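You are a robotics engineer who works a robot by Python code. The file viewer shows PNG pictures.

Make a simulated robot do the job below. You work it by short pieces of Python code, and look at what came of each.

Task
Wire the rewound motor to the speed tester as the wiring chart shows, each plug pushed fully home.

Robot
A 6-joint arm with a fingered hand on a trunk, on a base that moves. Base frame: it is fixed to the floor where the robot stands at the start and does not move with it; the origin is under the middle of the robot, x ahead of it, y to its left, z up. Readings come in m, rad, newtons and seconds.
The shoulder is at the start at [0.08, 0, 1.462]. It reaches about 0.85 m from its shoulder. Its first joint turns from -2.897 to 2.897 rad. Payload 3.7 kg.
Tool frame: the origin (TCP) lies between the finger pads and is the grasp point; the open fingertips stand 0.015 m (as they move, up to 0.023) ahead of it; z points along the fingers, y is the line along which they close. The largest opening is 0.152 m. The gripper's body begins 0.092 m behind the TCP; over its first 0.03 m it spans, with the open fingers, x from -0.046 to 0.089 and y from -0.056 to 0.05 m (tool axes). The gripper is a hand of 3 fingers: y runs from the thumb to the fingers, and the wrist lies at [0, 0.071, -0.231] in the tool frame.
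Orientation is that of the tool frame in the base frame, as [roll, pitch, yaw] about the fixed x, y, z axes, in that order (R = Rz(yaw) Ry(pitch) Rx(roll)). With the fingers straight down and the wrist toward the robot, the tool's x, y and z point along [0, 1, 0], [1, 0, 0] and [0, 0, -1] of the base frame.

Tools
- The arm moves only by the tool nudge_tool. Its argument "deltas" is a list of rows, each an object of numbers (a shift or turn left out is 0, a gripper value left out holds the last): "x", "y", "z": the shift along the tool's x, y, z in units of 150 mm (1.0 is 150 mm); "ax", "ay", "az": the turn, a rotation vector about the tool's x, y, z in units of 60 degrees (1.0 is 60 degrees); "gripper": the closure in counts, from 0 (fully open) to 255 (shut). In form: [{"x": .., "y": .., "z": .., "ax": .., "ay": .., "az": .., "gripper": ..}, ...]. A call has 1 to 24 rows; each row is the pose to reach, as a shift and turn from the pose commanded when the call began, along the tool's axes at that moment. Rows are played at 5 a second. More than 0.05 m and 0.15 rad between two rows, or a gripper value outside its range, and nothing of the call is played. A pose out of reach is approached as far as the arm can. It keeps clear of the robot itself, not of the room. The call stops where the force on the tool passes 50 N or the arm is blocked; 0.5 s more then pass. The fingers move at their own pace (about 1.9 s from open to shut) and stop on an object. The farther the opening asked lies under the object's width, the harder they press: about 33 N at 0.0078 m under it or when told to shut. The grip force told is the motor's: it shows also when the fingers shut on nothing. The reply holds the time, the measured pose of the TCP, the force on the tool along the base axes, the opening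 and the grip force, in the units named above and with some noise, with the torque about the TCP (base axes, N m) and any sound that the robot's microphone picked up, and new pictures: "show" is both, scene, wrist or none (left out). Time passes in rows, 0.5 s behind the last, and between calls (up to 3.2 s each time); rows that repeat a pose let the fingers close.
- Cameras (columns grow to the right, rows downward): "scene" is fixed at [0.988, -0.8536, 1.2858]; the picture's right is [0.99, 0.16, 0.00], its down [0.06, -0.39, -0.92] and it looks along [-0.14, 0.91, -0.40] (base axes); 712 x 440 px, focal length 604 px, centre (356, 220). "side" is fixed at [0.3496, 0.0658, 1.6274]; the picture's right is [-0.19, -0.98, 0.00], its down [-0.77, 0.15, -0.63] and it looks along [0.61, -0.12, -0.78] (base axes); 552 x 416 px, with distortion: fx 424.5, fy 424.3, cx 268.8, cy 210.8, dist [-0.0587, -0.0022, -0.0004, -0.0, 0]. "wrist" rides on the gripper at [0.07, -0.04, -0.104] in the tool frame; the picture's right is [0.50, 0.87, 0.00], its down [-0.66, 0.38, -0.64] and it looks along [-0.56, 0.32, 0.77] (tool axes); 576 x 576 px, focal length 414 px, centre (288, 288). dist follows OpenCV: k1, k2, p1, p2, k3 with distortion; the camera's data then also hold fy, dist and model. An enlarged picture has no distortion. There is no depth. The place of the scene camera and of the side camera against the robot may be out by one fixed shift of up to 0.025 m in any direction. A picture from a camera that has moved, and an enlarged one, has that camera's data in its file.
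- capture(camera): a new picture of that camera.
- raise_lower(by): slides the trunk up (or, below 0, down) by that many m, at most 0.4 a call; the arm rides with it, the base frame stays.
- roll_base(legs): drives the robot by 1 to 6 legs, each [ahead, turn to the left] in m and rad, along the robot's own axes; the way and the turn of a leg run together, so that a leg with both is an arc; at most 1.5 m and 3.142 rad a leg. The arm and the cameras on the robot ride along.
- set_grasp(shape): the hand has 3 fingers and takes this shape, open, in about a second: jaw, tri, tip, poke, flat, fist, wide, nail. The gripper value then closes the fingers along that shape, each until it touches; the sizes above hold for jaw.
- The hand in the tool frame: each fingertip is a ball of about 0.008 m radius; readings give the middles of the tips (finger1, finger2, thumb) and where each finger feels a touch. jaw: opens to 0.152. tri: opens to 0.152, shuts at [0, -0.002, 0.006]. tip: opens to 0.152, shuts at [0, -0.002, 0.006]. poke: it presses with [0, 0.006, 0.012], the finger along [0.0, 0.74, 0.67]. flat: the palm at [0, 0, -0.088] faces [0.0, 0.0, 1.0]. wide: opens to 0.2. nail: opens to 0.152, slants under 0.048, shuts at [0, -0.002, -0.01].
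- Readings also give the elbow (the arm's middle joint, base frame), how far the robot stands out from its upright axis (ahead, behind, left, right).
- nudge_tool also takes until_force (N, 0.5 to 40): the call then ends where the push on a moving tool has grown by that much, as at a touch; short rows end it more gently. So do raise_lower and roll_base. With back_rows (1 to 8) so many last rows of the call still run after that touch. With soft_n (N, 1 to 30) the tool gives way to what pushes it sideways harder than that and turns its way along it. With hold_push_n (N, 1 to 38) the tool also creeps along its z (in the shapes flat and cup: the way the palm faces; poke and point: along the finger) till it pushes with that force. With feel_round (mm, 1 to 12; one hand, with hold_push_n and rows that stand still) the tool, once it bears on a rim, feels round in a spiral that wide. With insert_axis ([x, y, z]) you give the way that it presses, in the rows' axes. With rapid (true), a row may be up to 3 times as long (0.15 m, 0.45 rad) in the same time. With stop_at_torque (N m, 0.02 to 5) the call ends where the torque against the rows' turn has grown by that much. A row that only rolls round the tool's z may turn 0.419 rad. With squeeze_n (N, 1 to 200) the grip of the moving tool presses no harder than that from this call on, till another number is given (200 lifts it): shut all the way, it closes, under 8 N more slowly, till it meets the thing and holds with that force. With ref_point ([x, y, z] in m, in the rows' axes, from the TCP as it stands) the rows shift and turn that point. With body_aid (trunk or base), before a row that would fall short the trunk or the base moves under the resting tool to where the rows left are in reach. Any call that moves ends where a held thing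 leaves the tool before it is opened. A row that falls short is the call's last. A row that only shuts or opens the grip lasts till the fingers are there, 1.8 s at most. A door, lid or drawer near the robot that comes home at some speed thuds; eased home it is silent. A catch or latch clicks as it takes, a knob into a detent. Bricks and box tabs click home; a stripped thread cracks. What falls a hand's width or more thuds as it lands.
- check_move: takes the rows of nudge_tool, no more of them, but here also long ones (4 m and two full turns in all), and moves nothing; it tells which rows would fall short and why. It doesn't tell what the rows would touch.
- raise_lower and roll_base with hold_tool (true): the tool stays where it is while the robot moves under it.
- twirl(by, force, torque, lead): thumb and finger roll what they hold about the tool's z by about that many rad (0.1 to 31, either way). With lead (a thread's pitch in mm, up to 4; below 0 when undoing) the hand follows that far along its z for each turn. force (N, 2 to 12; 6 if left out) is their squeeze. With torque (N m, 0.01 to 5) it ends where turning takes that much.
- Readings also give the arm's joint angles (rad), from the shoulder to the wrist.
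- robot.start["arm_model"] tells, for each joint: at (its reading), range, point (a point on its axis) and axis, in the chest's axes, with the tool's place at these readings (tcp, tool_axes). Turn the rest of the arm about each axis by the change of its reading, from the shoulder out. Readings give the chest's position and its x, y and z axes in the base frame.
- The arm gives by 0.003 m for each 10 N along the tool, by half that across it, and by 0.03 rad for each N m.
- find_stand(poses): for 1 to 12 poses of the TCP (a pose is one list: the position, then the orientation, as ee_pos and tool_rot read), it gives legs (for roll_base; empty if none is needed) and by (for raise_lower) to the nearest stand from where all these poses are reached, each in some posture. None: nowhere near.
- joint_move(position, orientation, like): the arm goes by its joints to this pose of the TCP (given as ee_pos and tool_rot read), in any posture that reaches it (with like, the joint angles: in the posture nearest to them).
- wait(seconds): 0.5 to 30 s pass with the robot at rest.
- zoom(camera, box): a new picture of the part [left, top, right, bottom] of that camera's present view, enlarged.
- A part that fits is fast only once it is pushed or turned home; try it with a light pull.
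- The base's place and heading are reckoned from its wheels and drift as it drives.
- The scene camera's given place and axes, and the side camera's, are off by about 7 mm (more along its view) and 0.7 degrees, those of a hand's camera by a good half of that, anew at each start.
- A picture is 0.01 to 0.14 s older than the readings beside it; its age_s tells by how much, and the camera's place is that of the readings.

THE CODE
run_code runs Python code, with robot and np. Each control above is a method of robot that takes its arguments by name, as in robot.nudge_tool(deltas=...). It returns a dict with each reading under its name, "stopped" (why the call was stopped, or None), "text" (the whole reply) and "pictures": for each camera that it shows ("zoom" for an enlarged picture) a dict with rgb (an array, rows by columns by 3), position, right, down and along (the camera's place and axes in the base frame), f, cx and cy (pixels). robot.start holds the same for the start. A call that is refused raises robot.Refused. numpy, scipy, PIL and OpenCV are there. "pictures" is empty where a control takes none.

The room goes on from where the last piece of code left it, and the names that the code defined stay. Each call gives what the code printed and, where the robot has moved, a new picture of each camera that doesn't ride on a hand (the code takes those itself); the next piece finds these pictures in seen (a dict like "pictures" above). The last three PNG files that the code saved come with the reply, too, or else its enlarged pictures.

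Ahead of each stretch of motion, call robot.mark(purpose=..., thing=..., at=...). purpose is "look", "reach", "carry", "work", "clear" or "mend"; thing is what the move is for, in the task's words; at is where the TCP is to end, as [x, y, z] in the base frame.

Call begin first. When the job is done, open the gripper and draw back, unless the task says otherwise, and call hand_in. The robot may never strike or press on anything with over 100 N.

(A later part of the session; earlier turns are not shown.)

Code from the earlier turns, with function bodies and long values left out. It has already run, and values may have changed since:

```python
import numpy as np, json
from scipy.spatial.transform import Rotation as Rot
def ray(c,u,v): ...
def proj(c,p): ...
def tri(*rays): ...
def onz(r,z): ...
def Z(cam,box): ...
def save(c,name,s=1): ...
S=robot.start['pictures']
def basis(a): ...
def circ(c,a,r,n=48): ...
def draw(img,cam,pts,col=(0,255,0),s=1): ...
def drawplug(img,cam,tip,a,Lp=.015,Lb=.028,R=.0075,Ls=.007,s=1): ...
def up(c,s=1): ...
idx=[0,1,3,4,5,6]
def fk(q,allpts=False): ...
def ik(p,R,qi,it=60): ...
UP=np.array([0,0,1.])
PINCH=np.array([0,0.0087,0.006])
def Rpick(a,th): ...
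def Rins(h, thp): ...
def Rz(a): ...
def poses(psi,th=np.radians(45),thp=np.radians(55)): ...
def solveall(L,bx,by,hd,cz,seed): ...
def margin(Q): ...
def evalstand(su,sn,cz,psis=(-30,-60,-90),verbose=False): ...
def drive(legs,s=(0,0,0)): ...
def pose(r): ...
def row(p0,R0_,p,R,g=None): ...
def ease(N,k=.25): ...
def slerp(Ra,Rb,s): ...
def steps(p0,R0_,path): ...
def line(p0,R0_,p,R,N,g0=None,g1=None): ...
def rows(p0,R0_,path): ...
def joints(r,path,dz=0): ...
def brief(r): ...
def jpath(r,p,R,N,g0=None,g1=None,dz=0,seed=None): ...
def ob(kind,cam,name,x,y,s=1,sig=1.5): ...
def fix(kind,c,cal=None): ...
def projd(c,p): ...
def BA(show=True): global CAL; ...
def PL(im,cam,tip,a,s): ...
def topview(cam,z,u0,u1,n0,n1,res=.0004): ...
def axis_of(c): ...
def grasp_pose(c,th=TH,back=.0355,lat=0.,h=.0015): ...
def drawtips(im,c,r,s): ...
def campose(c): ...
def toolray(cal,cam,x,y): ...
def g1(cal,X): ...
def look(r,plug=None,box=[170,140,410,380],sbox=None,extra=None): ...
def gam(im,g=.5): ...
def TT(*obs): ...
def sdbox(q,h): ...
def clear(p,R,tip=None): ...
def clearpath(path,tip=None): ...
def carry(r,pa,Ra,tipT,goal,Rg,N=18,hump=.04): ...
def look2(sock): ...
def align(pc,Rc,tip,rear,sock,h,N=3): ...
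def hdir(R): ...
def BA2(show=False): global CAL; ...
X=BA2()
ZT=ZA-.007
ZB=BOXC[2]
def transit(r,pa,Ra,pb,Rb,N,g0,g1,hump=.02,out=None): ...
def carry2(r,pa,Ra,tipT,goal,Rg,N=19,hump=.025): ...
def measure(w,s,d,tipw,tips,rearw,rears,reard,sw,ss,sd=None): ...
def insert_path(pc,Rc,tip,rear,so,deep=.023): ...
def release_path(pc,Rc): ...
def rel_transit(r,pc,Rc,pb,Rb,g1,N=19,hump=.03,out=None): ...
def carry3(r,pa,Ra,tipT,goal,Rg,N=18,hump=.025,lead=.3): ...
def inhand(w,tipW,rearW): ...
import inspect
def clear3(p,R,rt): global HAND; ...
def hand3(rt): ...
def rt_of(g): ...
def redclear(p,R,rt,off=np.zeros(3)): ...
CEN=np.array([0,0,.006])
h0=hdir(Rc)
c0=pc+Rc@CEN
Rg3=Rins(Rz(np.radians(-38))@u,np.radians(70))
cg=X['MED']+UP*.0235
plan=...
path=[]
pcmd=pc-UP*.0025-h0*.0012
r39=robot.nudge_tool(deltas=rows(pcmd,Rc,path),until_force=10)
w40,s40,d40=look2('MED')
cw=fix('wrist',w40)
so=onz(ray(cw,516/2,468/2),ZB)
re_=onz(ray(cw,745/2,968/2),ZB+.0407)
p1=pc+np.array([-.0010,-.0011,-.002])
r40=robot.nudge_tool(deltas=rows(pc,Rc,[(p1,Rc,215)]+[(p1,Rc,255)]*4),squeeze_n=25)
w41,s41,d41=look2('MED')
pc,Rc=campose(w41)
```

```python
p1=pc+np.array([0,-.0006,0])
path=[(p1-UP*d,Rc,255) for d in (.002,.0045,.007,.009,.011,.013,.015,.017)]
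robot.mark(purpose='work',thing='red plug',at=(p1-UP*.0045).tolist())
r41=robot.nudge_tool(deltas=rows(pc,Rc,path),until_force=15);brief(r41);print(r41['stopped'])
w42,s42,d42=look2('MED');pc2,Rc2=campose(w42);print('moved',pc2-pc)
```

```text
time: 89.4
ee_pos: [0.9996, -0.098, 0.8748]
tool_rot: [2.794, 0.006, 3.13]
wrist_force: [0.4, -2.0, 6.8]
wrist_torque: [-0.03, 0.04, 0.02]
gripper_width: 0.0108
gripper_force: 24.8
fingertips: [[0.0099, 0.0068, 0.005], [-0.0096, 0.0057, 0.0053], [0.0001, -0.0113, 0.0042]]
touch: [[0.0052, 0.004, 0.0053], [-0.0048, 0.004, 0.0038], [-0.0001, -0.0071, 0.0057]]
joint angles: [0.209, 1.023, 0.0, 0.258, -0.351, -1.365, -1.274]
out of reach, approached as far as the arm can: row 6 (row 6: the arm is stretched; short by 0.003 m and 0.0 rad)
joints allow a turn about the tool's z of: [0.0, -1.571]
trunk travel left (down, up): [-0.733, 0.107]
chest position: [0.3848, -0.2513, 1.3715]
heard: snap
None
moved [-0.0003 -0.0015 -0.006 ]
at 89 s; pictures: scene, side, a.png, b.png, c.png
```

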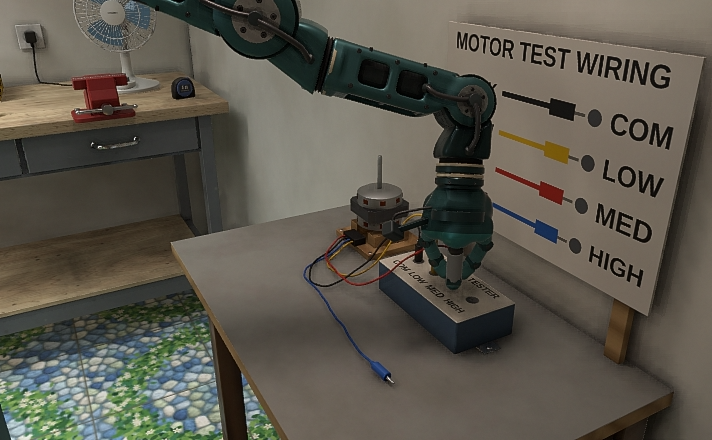

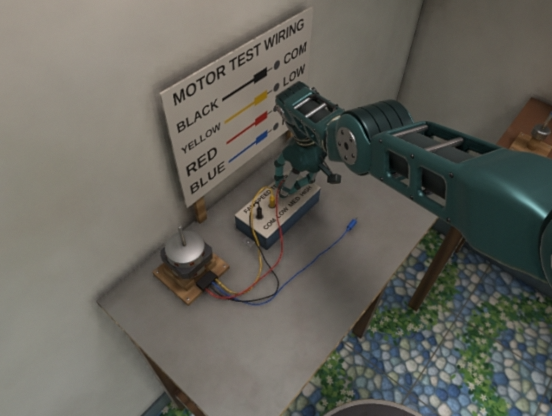

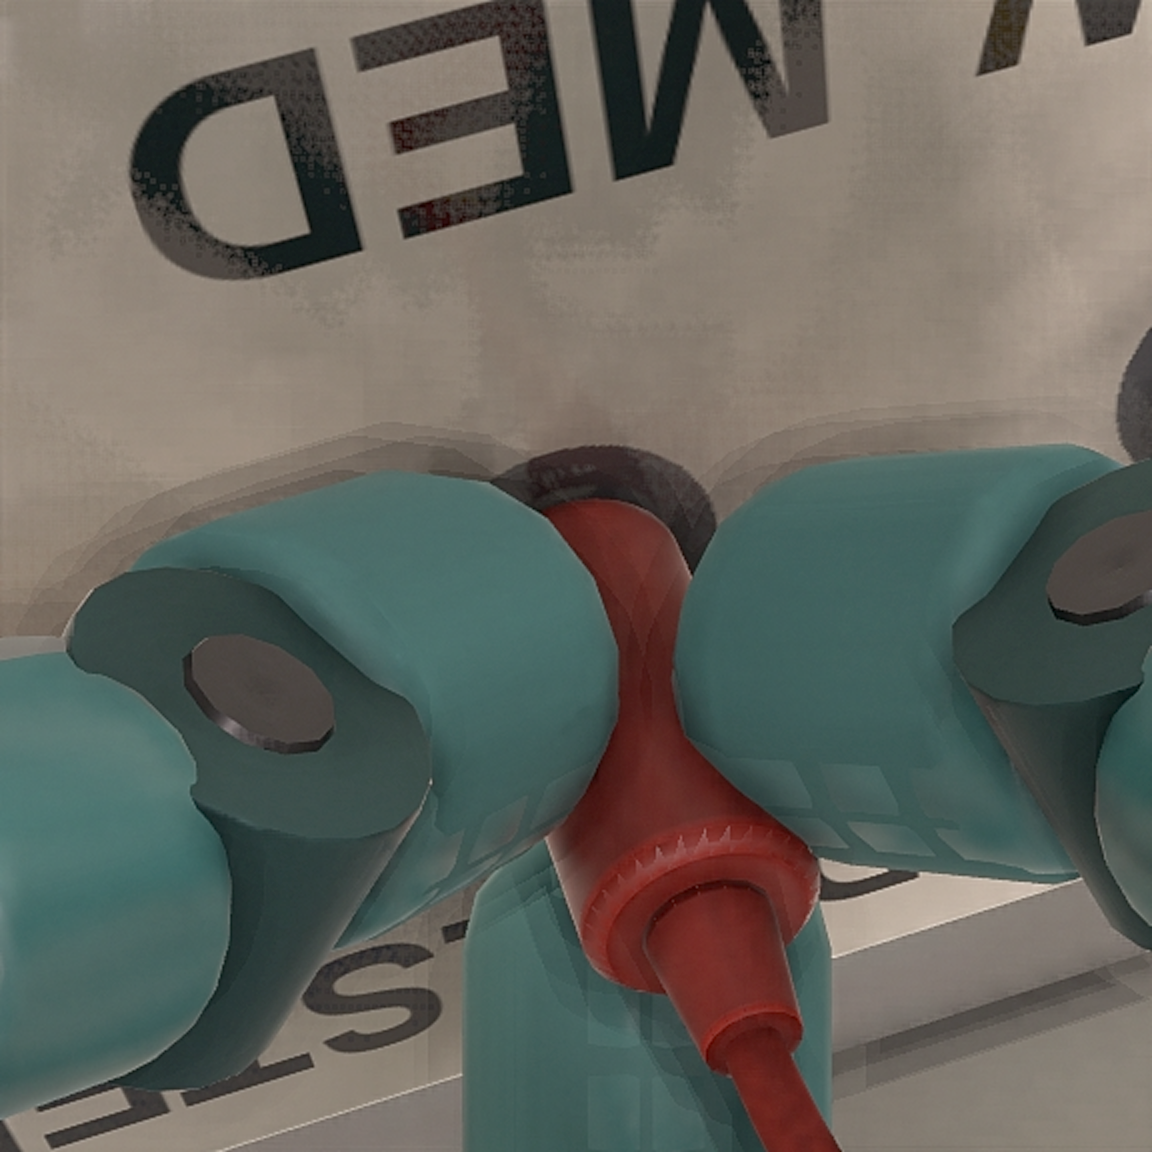

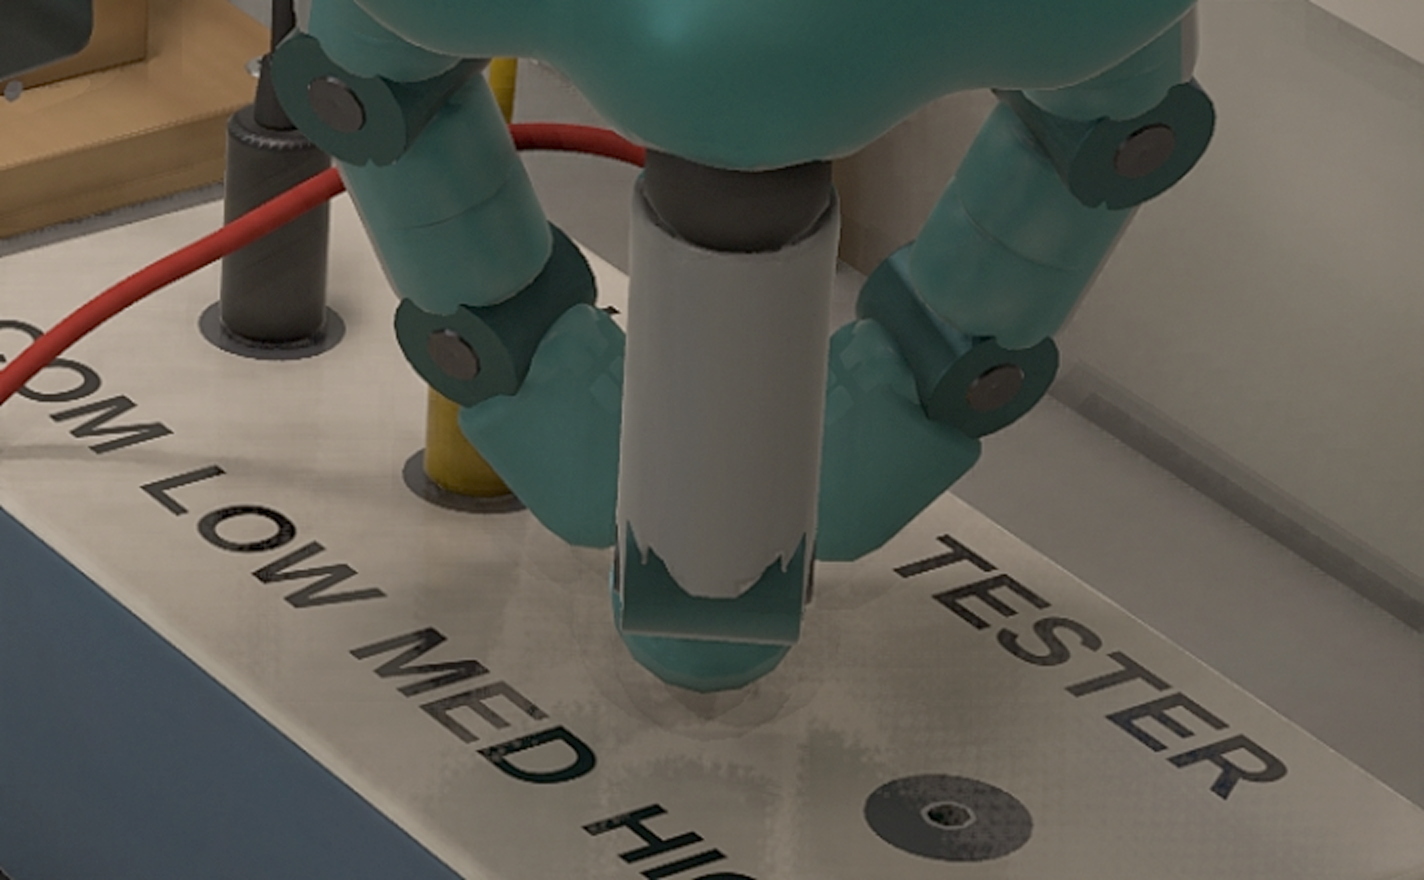

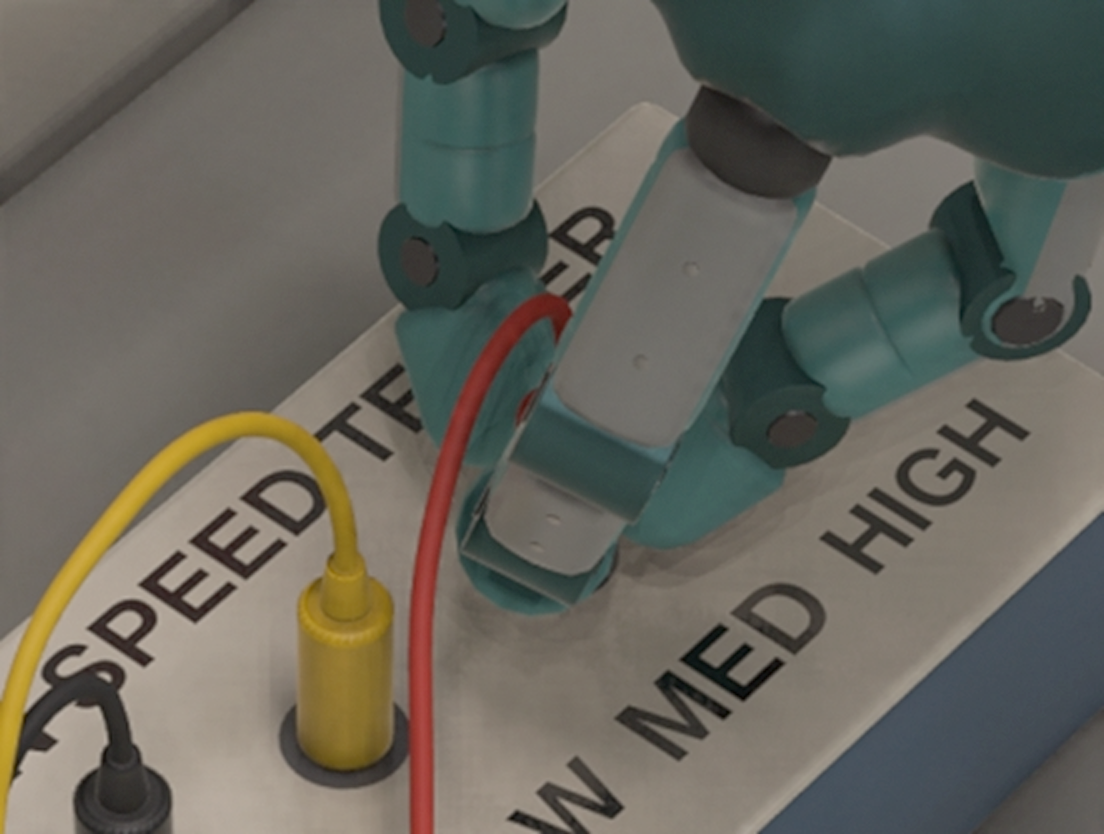

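```python
robot.mark(purpose='work',thing='red plug',at=(pc2+UP*.001).tolist())
r42=robot.nudge_tool(deltas=rows(pc2,Rc2,[(pc2+UP*d,Rc2,255) for d in(.003,.0055,.0075)]));brief(r42);print(r42['stopped'])
w43,s43,d43=look2('MED');pc3,Rc3=campose(w43);print('moved',pc3-pc2)
```

```text
time: 90.6
ee_pos: [0.9988, -0.099, 0.8752]
tool_rot: [2.797, 0.001, 3.13]
wrist_force: [2.2, -0.7, 0.1]
wrist_torque: [-0.06, -0.04, -0.01]
gripper_width: 0.0108
gripper_force: 25.2
fingertips: [[0.0099, 0.0068, 0.005], [-0.0096, 0.0057, 0.0053], [0.0001, -0.0113, 0.0042]]
touch: [[0.0048, 0.0046, 0.0047], [-0.006, 0.004, 0.0051], [-0.0002, -0.0072, 0.0054]]
joint angles: [0.209, 0.951, 0.0, 0.422, -0.347, -1.456, -1.306]
joints allow a turn about the tool's z of: [0.0, -1.571]
trunk travel left (down, up): [-0.733, 0.107]
chest position: [0.3875, -0.2507, 1.3732]
None
moved [-0.0005  0.0011  0.0013]
at 91 s; pictures: scene, side, a.png, b.png, c.png
```

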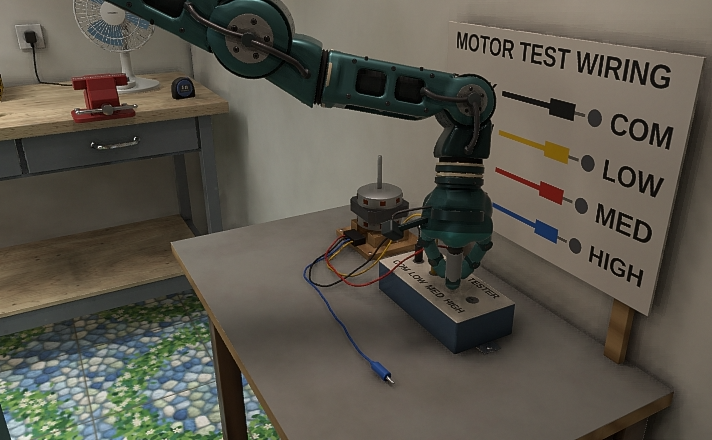

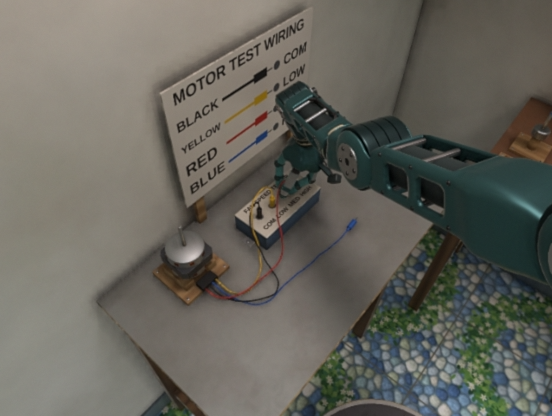

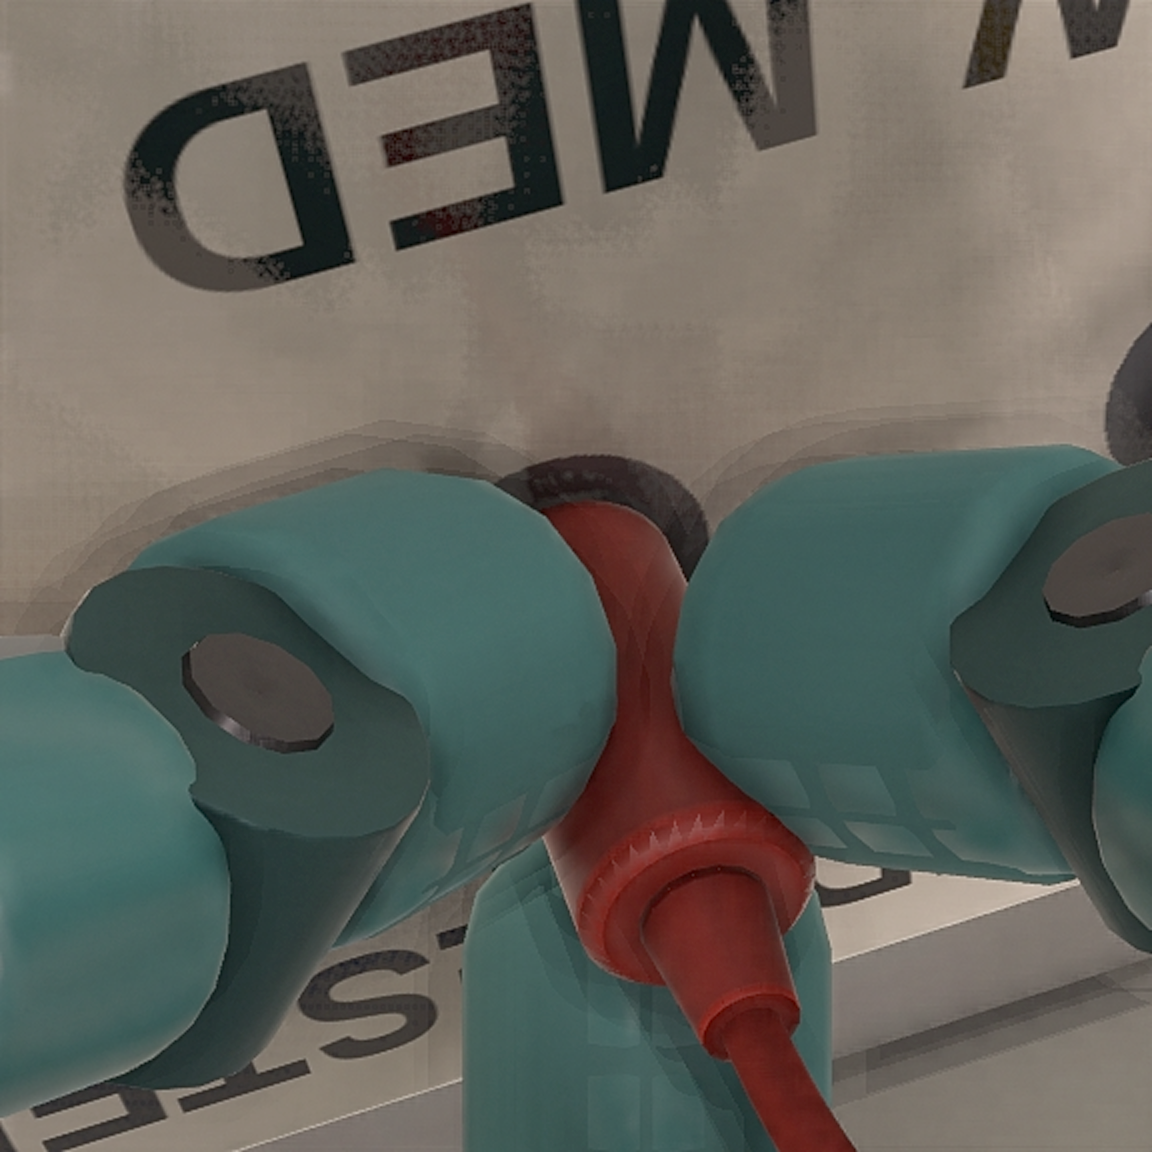

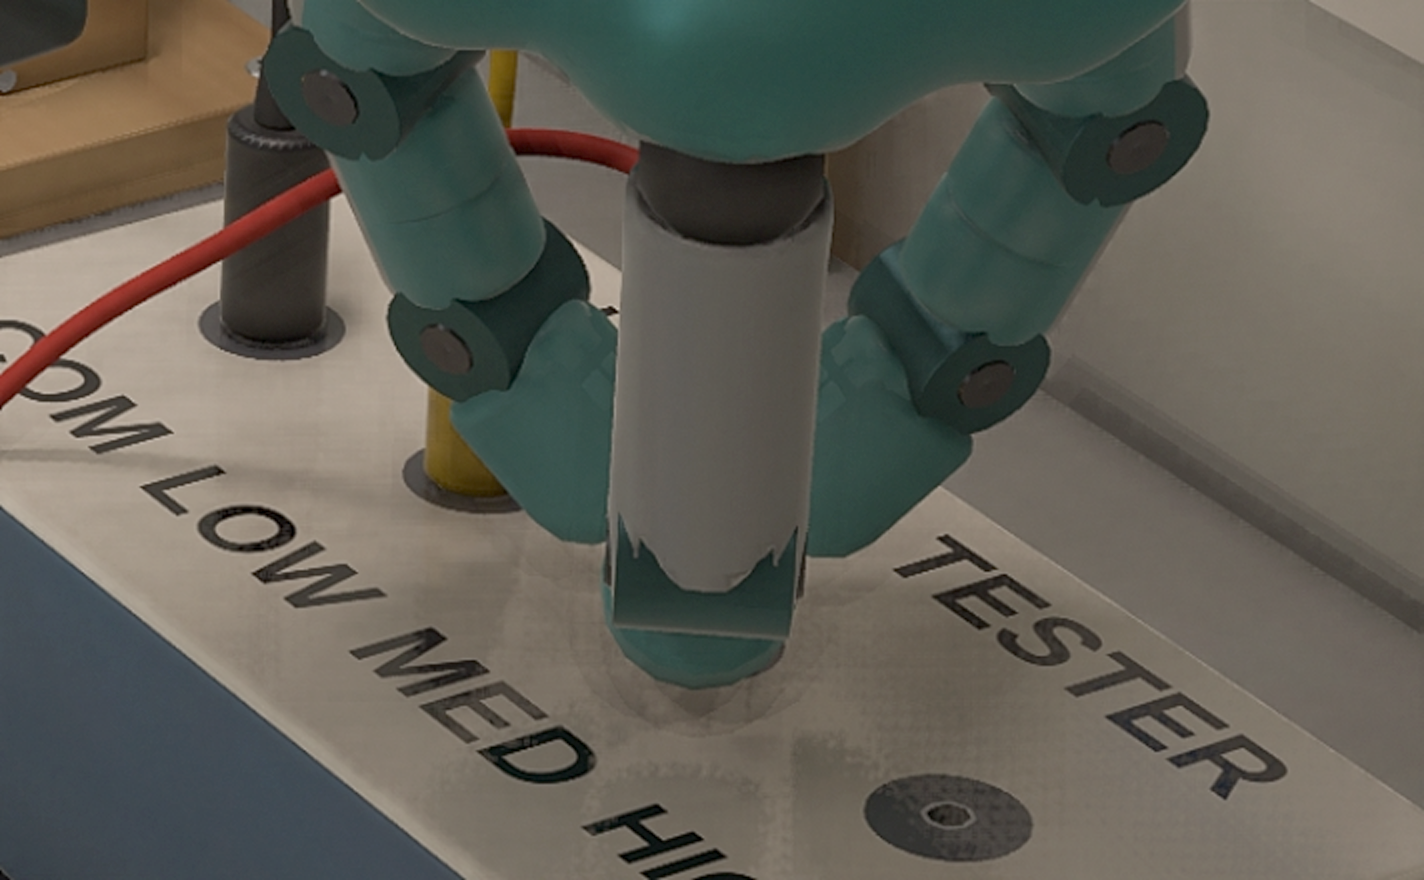

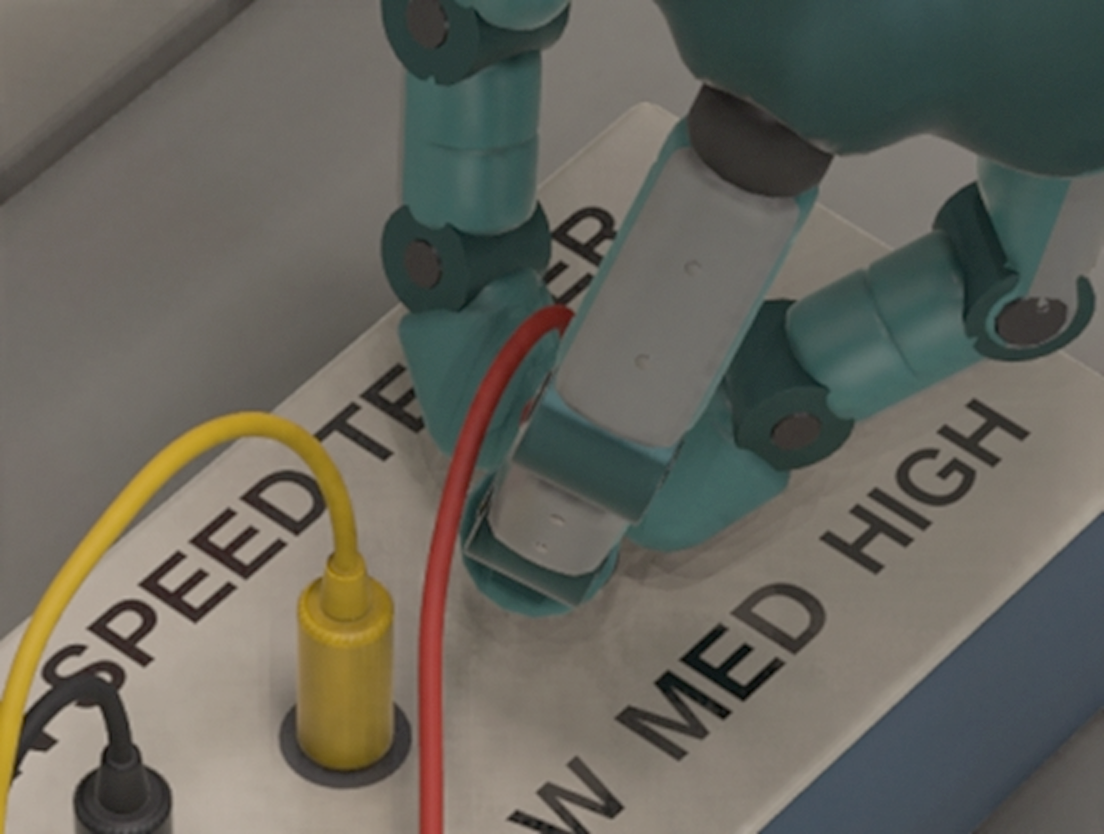

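```python
robot.mark(purpose='work',thing='red plug',at=(pc3+UP*.001).tolist())
r43=robot.nudge_tool(deltas=rows(pc3,Rc3,[(pc3+np.array([.0008,0,.0032]),Rc3,255)]));brief(r43);print(r43['stopped'])
w44,s44,d44=look2('MED');pc4,Rc4=campose(w44);print('moved',pc4-pc3)
```

```text
time: 91.3
ee_pos: [0.9981, -0.0994, 0.8775]
tool_rot: [2.797, -0.001, 3.131]
wrist_force: [2.0, 0.0, -3.5]
wrist_torque: [-0.05, -0.04, -0.05]
gripper_width: 0.0108
gripper_force: 24.7
fingertips: [[0.0099, 0.0068, 0.005], [-0.0096, 0.0057, 0.0053], [0.0001, -0.0113, 0.0042]]
touch: [[0.0051, 0.0041, 0.0049], [-0.0052, 0.0039, 0.0049], [0.0006, -0.0072, 0.0063]]
joint angles: [0.209, 0.948, 0.0, 0.436, -0.347, -1.468, -1.311]
joints allow a turn about the tool's z of: [0.0, -1.571]
trunk travel left (down, up): [-0.733, 0.107]
chest position: [0.3879, -0.2507, 1.3732]
None
moved [-0.0004 -0.0014  0.0014]
at 91 s; pictures: scene, side, a.png, b.png, c.png
```

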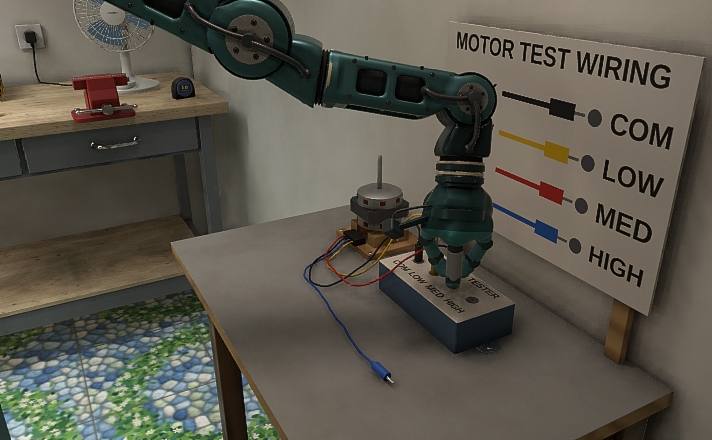

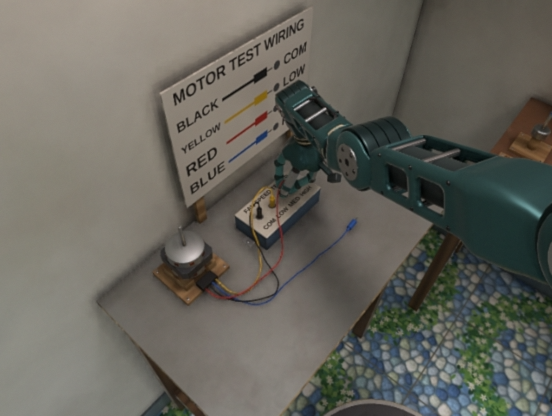

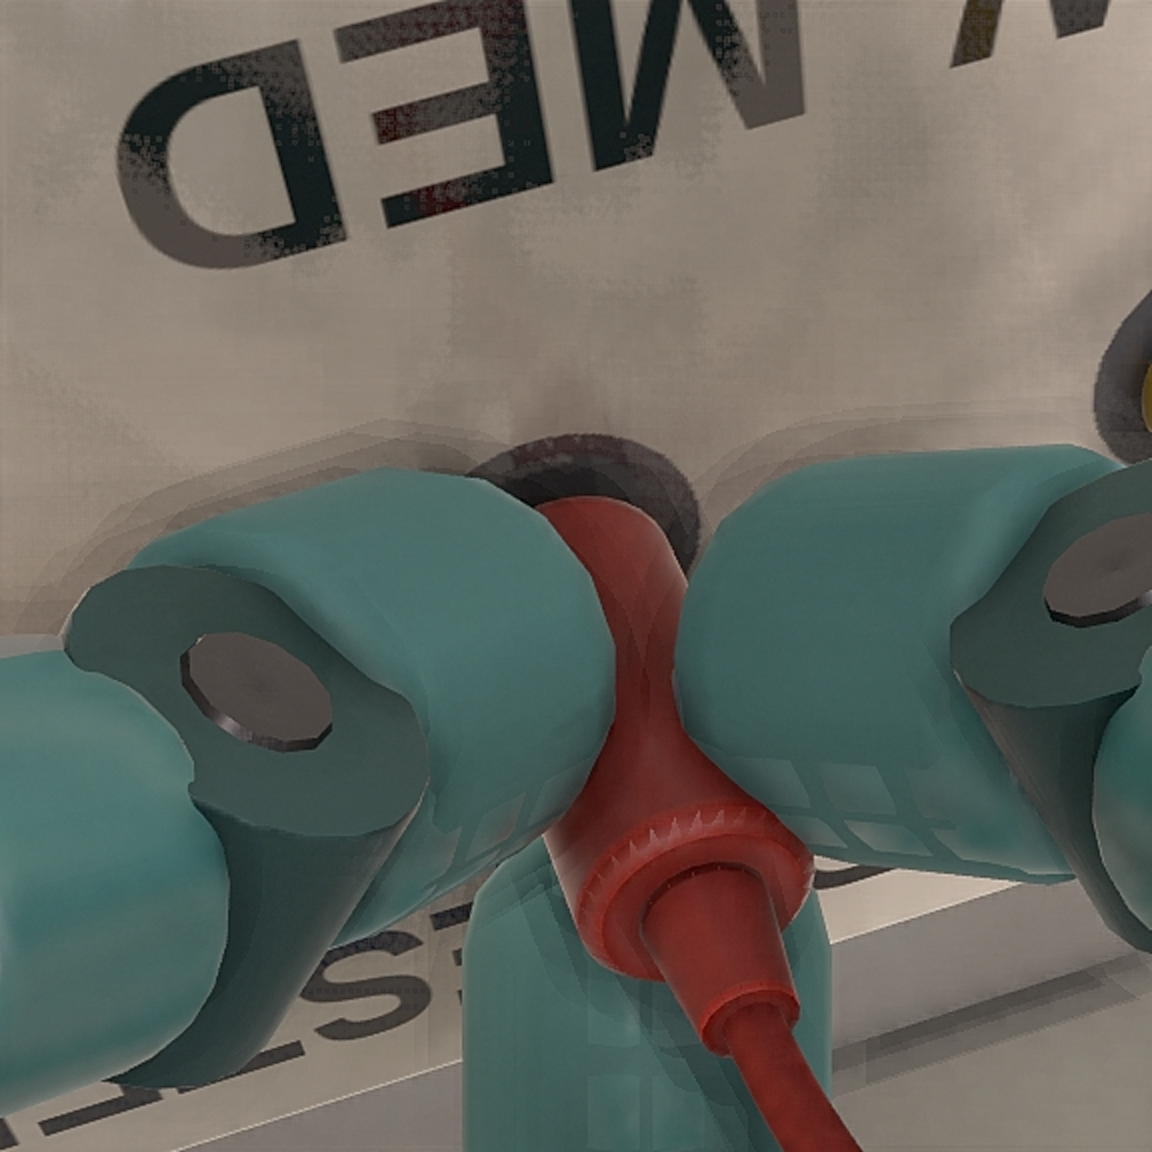

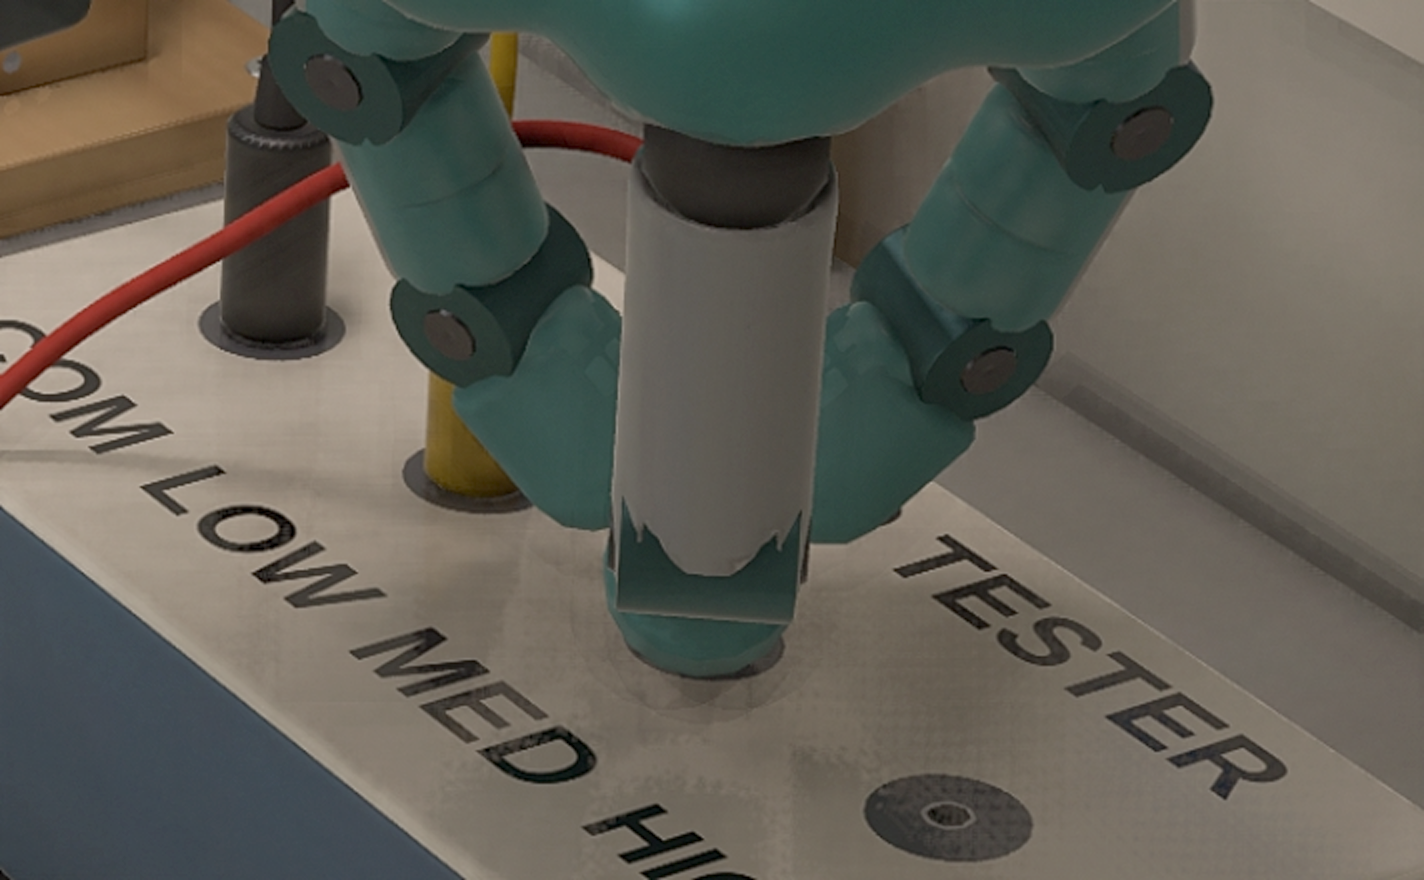

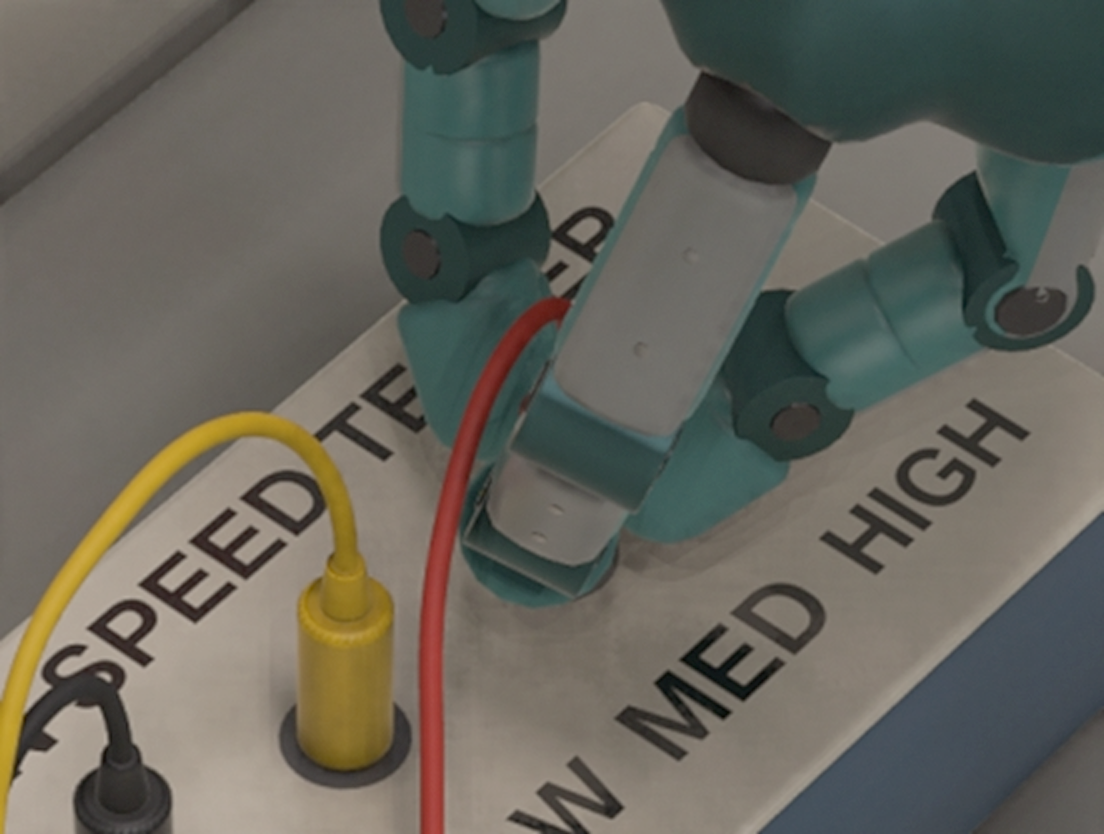

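```python
for k in ['r5','r6','r7','r17','r18','r24','r25','r26']:
    p,R=pose(globals()[k]);print(k,'pinch z-ZT',round((p+R@PINCH)[2]-ZT,4),'tilt',round(np.degrees(np.arcsin(-R[2,2])),1),'x-axis z',round(R[2,0],3),globals()[k]['wrist_force'])
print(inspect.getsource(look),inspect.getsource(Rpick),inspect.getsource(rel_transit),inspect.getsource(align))
q=proj(fix('scene',S['scene']),(X['btip']+X['brear'])/2);sb=Z('scene',[int(q[0]-56),int(q[1]-35),int(q[0]+57),int(q[1]+35)]);save(gam(up(sb,2),.7),'b.png')
q=projd(fix('side',S['side']),(X['btip']+X['brear'])/2);db=Z('side',[int(q[0]-32),int(q[1]-24),int(q[0]+32),int(q[1]+24)]);save(gam(up(db,2),.7),'c.png')
for k in('btip','brear'):print(k,proj(fix('scene',sb),X[k])*2,proj(fix('side',db),X[k])*2)
```

```text
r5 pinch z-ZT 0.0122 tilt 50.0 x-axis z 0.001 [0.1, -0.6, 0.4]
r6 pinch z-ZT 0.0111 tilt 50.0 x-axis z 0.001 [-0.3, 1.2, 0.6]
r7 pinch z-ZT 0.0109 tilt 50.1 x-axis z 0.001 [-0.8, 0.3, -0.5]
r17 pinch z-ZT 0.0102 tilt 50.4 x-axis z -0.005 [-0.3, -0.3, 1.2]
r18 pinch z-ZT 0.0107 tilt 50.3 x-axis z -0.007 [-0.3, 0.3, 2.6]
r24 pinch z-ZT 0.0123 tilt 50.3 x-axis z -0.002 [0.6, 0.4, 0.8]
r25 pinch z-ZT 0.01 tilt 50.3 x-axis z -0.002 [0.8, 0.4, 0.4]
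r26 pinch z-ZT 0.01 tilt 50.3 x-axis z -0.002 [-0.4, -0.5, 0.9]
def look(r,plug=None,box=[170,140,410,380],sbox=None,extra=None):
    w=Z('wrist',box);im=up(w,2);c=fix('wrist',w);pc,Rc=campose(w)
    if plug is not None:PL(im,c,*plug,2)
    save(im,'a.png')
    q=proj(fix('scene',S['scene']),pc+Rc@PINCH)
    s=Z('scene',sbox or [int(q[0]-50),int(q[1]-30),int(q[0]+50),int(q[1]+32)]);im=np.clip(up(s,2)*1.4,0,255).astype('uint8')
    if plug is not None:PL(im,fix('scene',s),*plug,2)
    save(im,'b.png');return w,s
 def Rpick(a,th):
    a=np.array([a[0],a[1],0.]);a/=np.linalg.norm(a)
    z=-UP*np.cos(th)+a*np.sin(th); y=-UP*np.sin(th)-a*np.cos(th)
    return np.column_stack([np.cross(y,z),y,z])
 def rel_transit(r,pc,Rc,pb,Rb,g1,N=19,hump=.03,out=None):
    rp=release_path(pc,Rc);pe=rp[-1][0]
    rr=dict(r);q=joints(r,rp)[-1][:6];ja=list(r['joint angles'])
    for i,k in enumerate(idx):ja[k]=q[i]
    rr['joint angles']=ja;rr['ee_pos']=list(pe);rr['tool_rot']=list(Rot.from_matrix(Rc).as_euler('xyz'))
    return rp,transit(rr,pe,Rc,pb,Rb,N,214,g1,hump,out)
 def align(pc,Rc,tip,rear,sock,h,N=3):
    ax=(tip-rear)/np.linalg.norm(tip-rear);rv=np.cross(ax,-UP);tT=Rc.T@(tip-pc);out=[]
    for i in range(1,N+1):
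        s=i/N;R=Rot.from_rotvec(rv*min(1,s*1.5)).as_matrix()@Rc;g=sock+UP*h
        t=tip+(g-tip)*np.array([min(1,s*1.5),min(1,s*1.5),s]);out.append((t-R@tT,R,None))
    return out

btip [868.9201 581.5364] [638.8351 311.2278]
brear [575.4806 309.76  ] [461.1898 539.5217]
at 91 s; pictures: b.png, c.png
```

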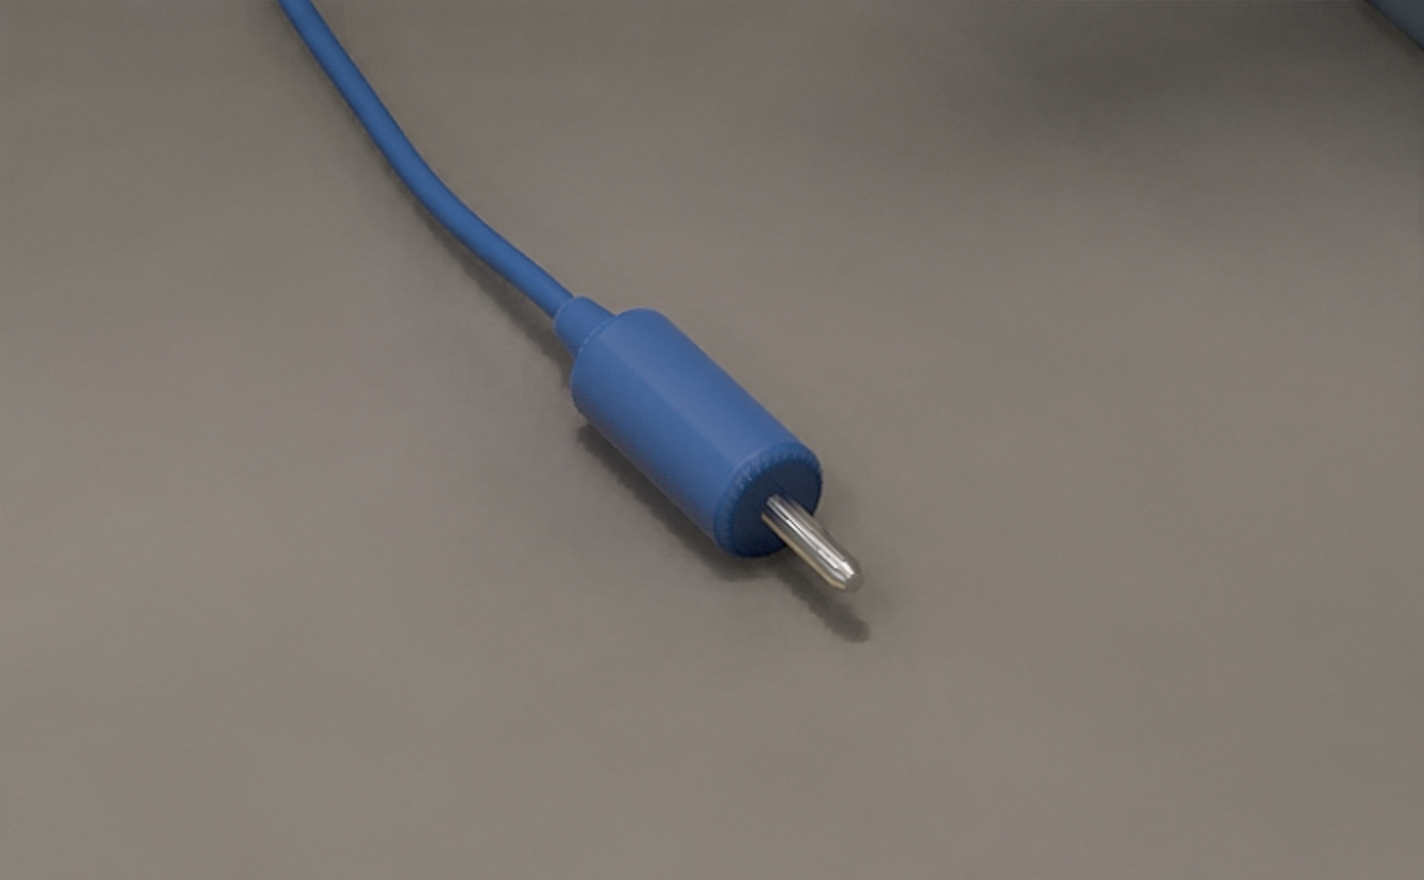

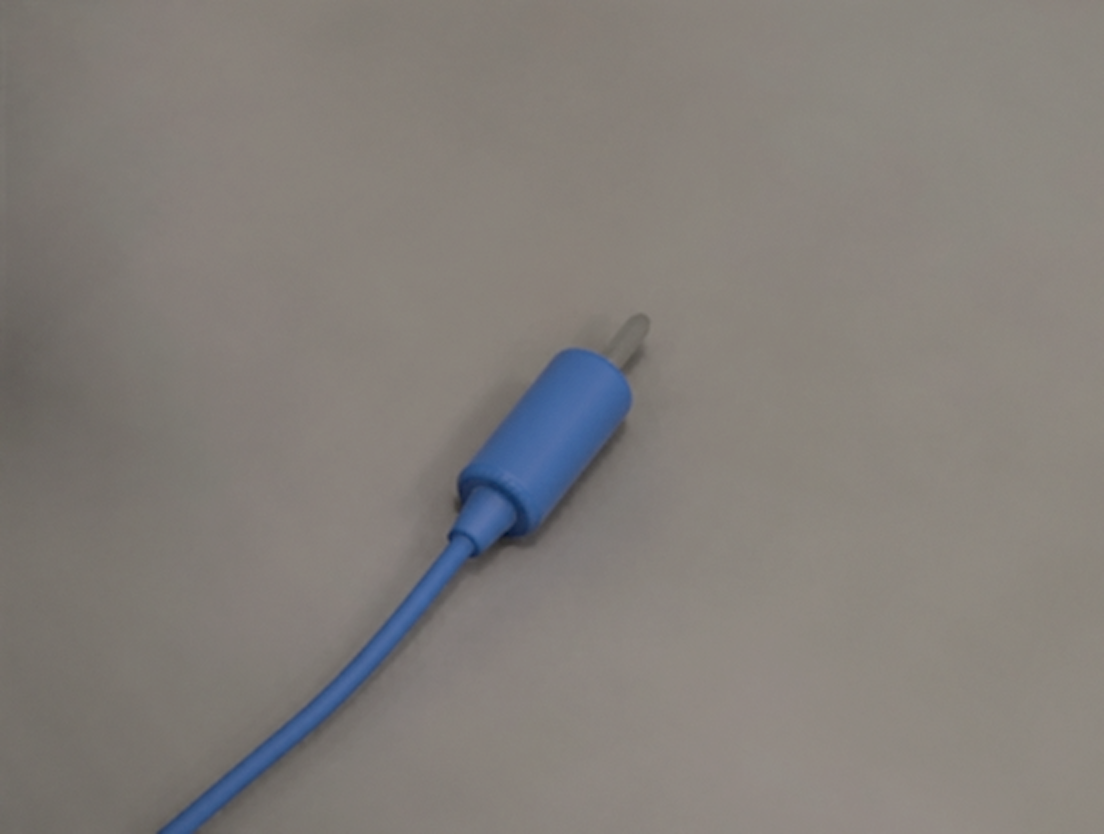

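```python
bt,e1=TT(('scene',sb,855,585,2),('side',db,643,317,2));br,e2=TT(('scene',sb,570,311,2),('side',db,462,545,2))
print(bt-X['btip'],br-X['brear'],e1,e2,np.linalg.norm(bt-br))
X['btip'],X['brear']=bt,br
pb,Rb=grasp_pose('b',h=.0028,back=.0362);print(pb,Rb@PINCH+pb)
hh=hdir(Rc4);pcm=pc4+np.array([0,0,.0015])   # commanded pose
seat=[(pcm+np.array([.0006,0,-d]),Rc4,255) for d in(.0035,.0068,.0068)]
pr=pcm+np.array([.0008,0.0005,0])
rel=[(pr+hh*b+UP*z,Rc4,g) for b,z,g in[(0,-.0045,234),(0,-.0025,212),(.001,.002,205),(.006,.009,205),(.015,.017,205),(.027,.024,206)]]
rr=dict(r43);q=joints(r43,rel)[-1][:6];ja=list(r43['joint angles'])
for i,k in enumerate(idx):ja[k]=q[i]
rr['joint angles']=ja;rr['ee_pos']=list(rel[-1][0]);rr['tool_rot']=list(Rot.from_matrix(Rc4).as_euler('xyz'))
STAND=['COM','LOW']
for x in rel:print(redclear(x[0],x[1],rt_of(x[2]),off=-UP*.0043),clear3(x[0],x[1],rt_of(x[2])))
STAND=['COM','LOW','MED']
for N in(15,18):
    tr=transit(rr,rel[-1][0],Rc4,pb+UP*.014,Rb,N,206,212,.03)
    print(N,steps(rel[-1][0],Rc4,tr),clearpath(tr))
print(np.round(joints(r43,rel+tr),2)[::2])
```

```text
[-0.0012 -0.0003 -0.0002] [-0.0006  0.0001 -0.0003] [np.float64(0.00018720020555620348), np.float64(0.00018720020555627057)] [np.float64(4.6313964507640295e-05), np.float64(4.631396450782969e-05)] 0.05036183760776559
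[ 0.9107 -0.239   0.8195] [ 0.9088 -0.2369  0.8093]
(-0.0032, 'f2') {'table': (0.0549, 'thnail'), 'box': (0.0022, 'thnail'), 'chart': (0.0616, 'wrist'), 'motor': (0.1705, 'f1'), 'COM': (0.0469, 'f1'), 'LOW': (0.0082, 'f1'), 'cable': 0.0072}
(0.0041, 'f2') {'table': (0.0544, 'thnail'), 'box': (0.0016, 'thnail'), 'chart': (0.0587, 'f2'), 'motor': (0.1669, 'f1'), 'COM': (0.042, 'f1'), 'LOW': (0.0059, 'f1'), 'cable': 0.0054}
(0.0061, 'f2') {'table': (0.0581, 'thnail'), 'box': (0.0053, 'thnail'), 'chart': (0.0582, 'f2'), 'motor': (0.1663, 'f1'), 'COM': (0.0415, 'f1'), 'LOW': (0.0062, 'f1'), 'cable': 0.0045}
(0.0061, 'f2') {'table': (0.0651, 'thnail'), 'box': (0.0123, 'thnail'), 'chart': (0.0613, 'f2'), 'motor': (0.1711, 'f1'), 'COM': (0.0471, 'f1'), 'LOW': (0.0116, 'f1'), 'cable': 0.0084}
(0.0086, 'f2') {'table': (0.0731, 'thnail'), 'box': (0.0203, 'thnail'), 'chart': (0.0669, 'f2'), 'motor': (0.1799, 'f1'), 'COM': (0.0574, 'f1'), 'LOW': (0.022, 'f1'), 'cable': 0.0111}
(0.0143, 'f2') {'table': (0.0802, 'thnail'), 'box': (0.0275, 'thnail'), 'chart': (0.0744, 'f2'), 'motor': (0.1918, 'f1'), 'COM': (0.0709, 'f1'), 'LOW': (0.0355, 'f1'), 'cable': 0.0162}
15 (np.float64(0.016037628047319334), 0.10592702190698061) {'table': (0.0158, 'finger', 14), 'box': (0.0381, 'finger', 0), 'chart': (0.0784, 'wrist', 0), 'motor': (0.1254, 'wrist', 14), 'COM': (0.0806, 'finger', 0), 'LOW': (0.0445, 'finger', 0), 'MED': (0.0126, 'finger', 0)}
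18 (np.float64(0.013378272743406657), 0.08852719470055981) {'table': (0.0158, 'finger', 17), 'box': (0.0379, 'finger', 0), 'chart': (0.0784, 'wrist', 0), 'motor': (0.1254, 'wrist', 17), 'COM': (0.0799, 'finger', 0), 'LOW': (0.0437, 'finger', 0), 'MED': (0.0118, 'finger', 0)}
[[ 0.21  0.97  0.37 -0.35 -1.42 -1.3   0.  ]
 [ 0.21  0.94  0.47 -0.35 -1.49 -1.32  0.  ]
 [ 0.24  0.88  0.65 -0.35 -1.59 -1.39  0.  ]
 [ 0.26  0.85  0.74 -0.37 -1.64 -1.43  0.  ]
 [ 0.24  0.81  0.85 -0.46 -1.67 -1.47  0.  ]
 [ 0.21  0.71  1.03 -0.6  -1.7  -1.55  0.  ]
 [ 0.18  0.61  1.2  -0.75 -1.69 -1.64  0.  ]
 [ 0.15  0.49  1.34 -0.88 -1.63 -1.7   0.  ]
 [ 0.11  0.37  1.42 -1.01 -1.53 -1.73  0.  ]
 [ 0.08  0.26  1.44 -1.14 -1.41 -1.69  0.  ]
 [ 0.04  0.18  1.37 -1.3  -1.29 -1.59  0.  ]
 [ 0.02  0.16  1.27 -1.41 -1.23 -1.49  0.  ]]
at 91 s; pictures: none, as the robot has not moved
```

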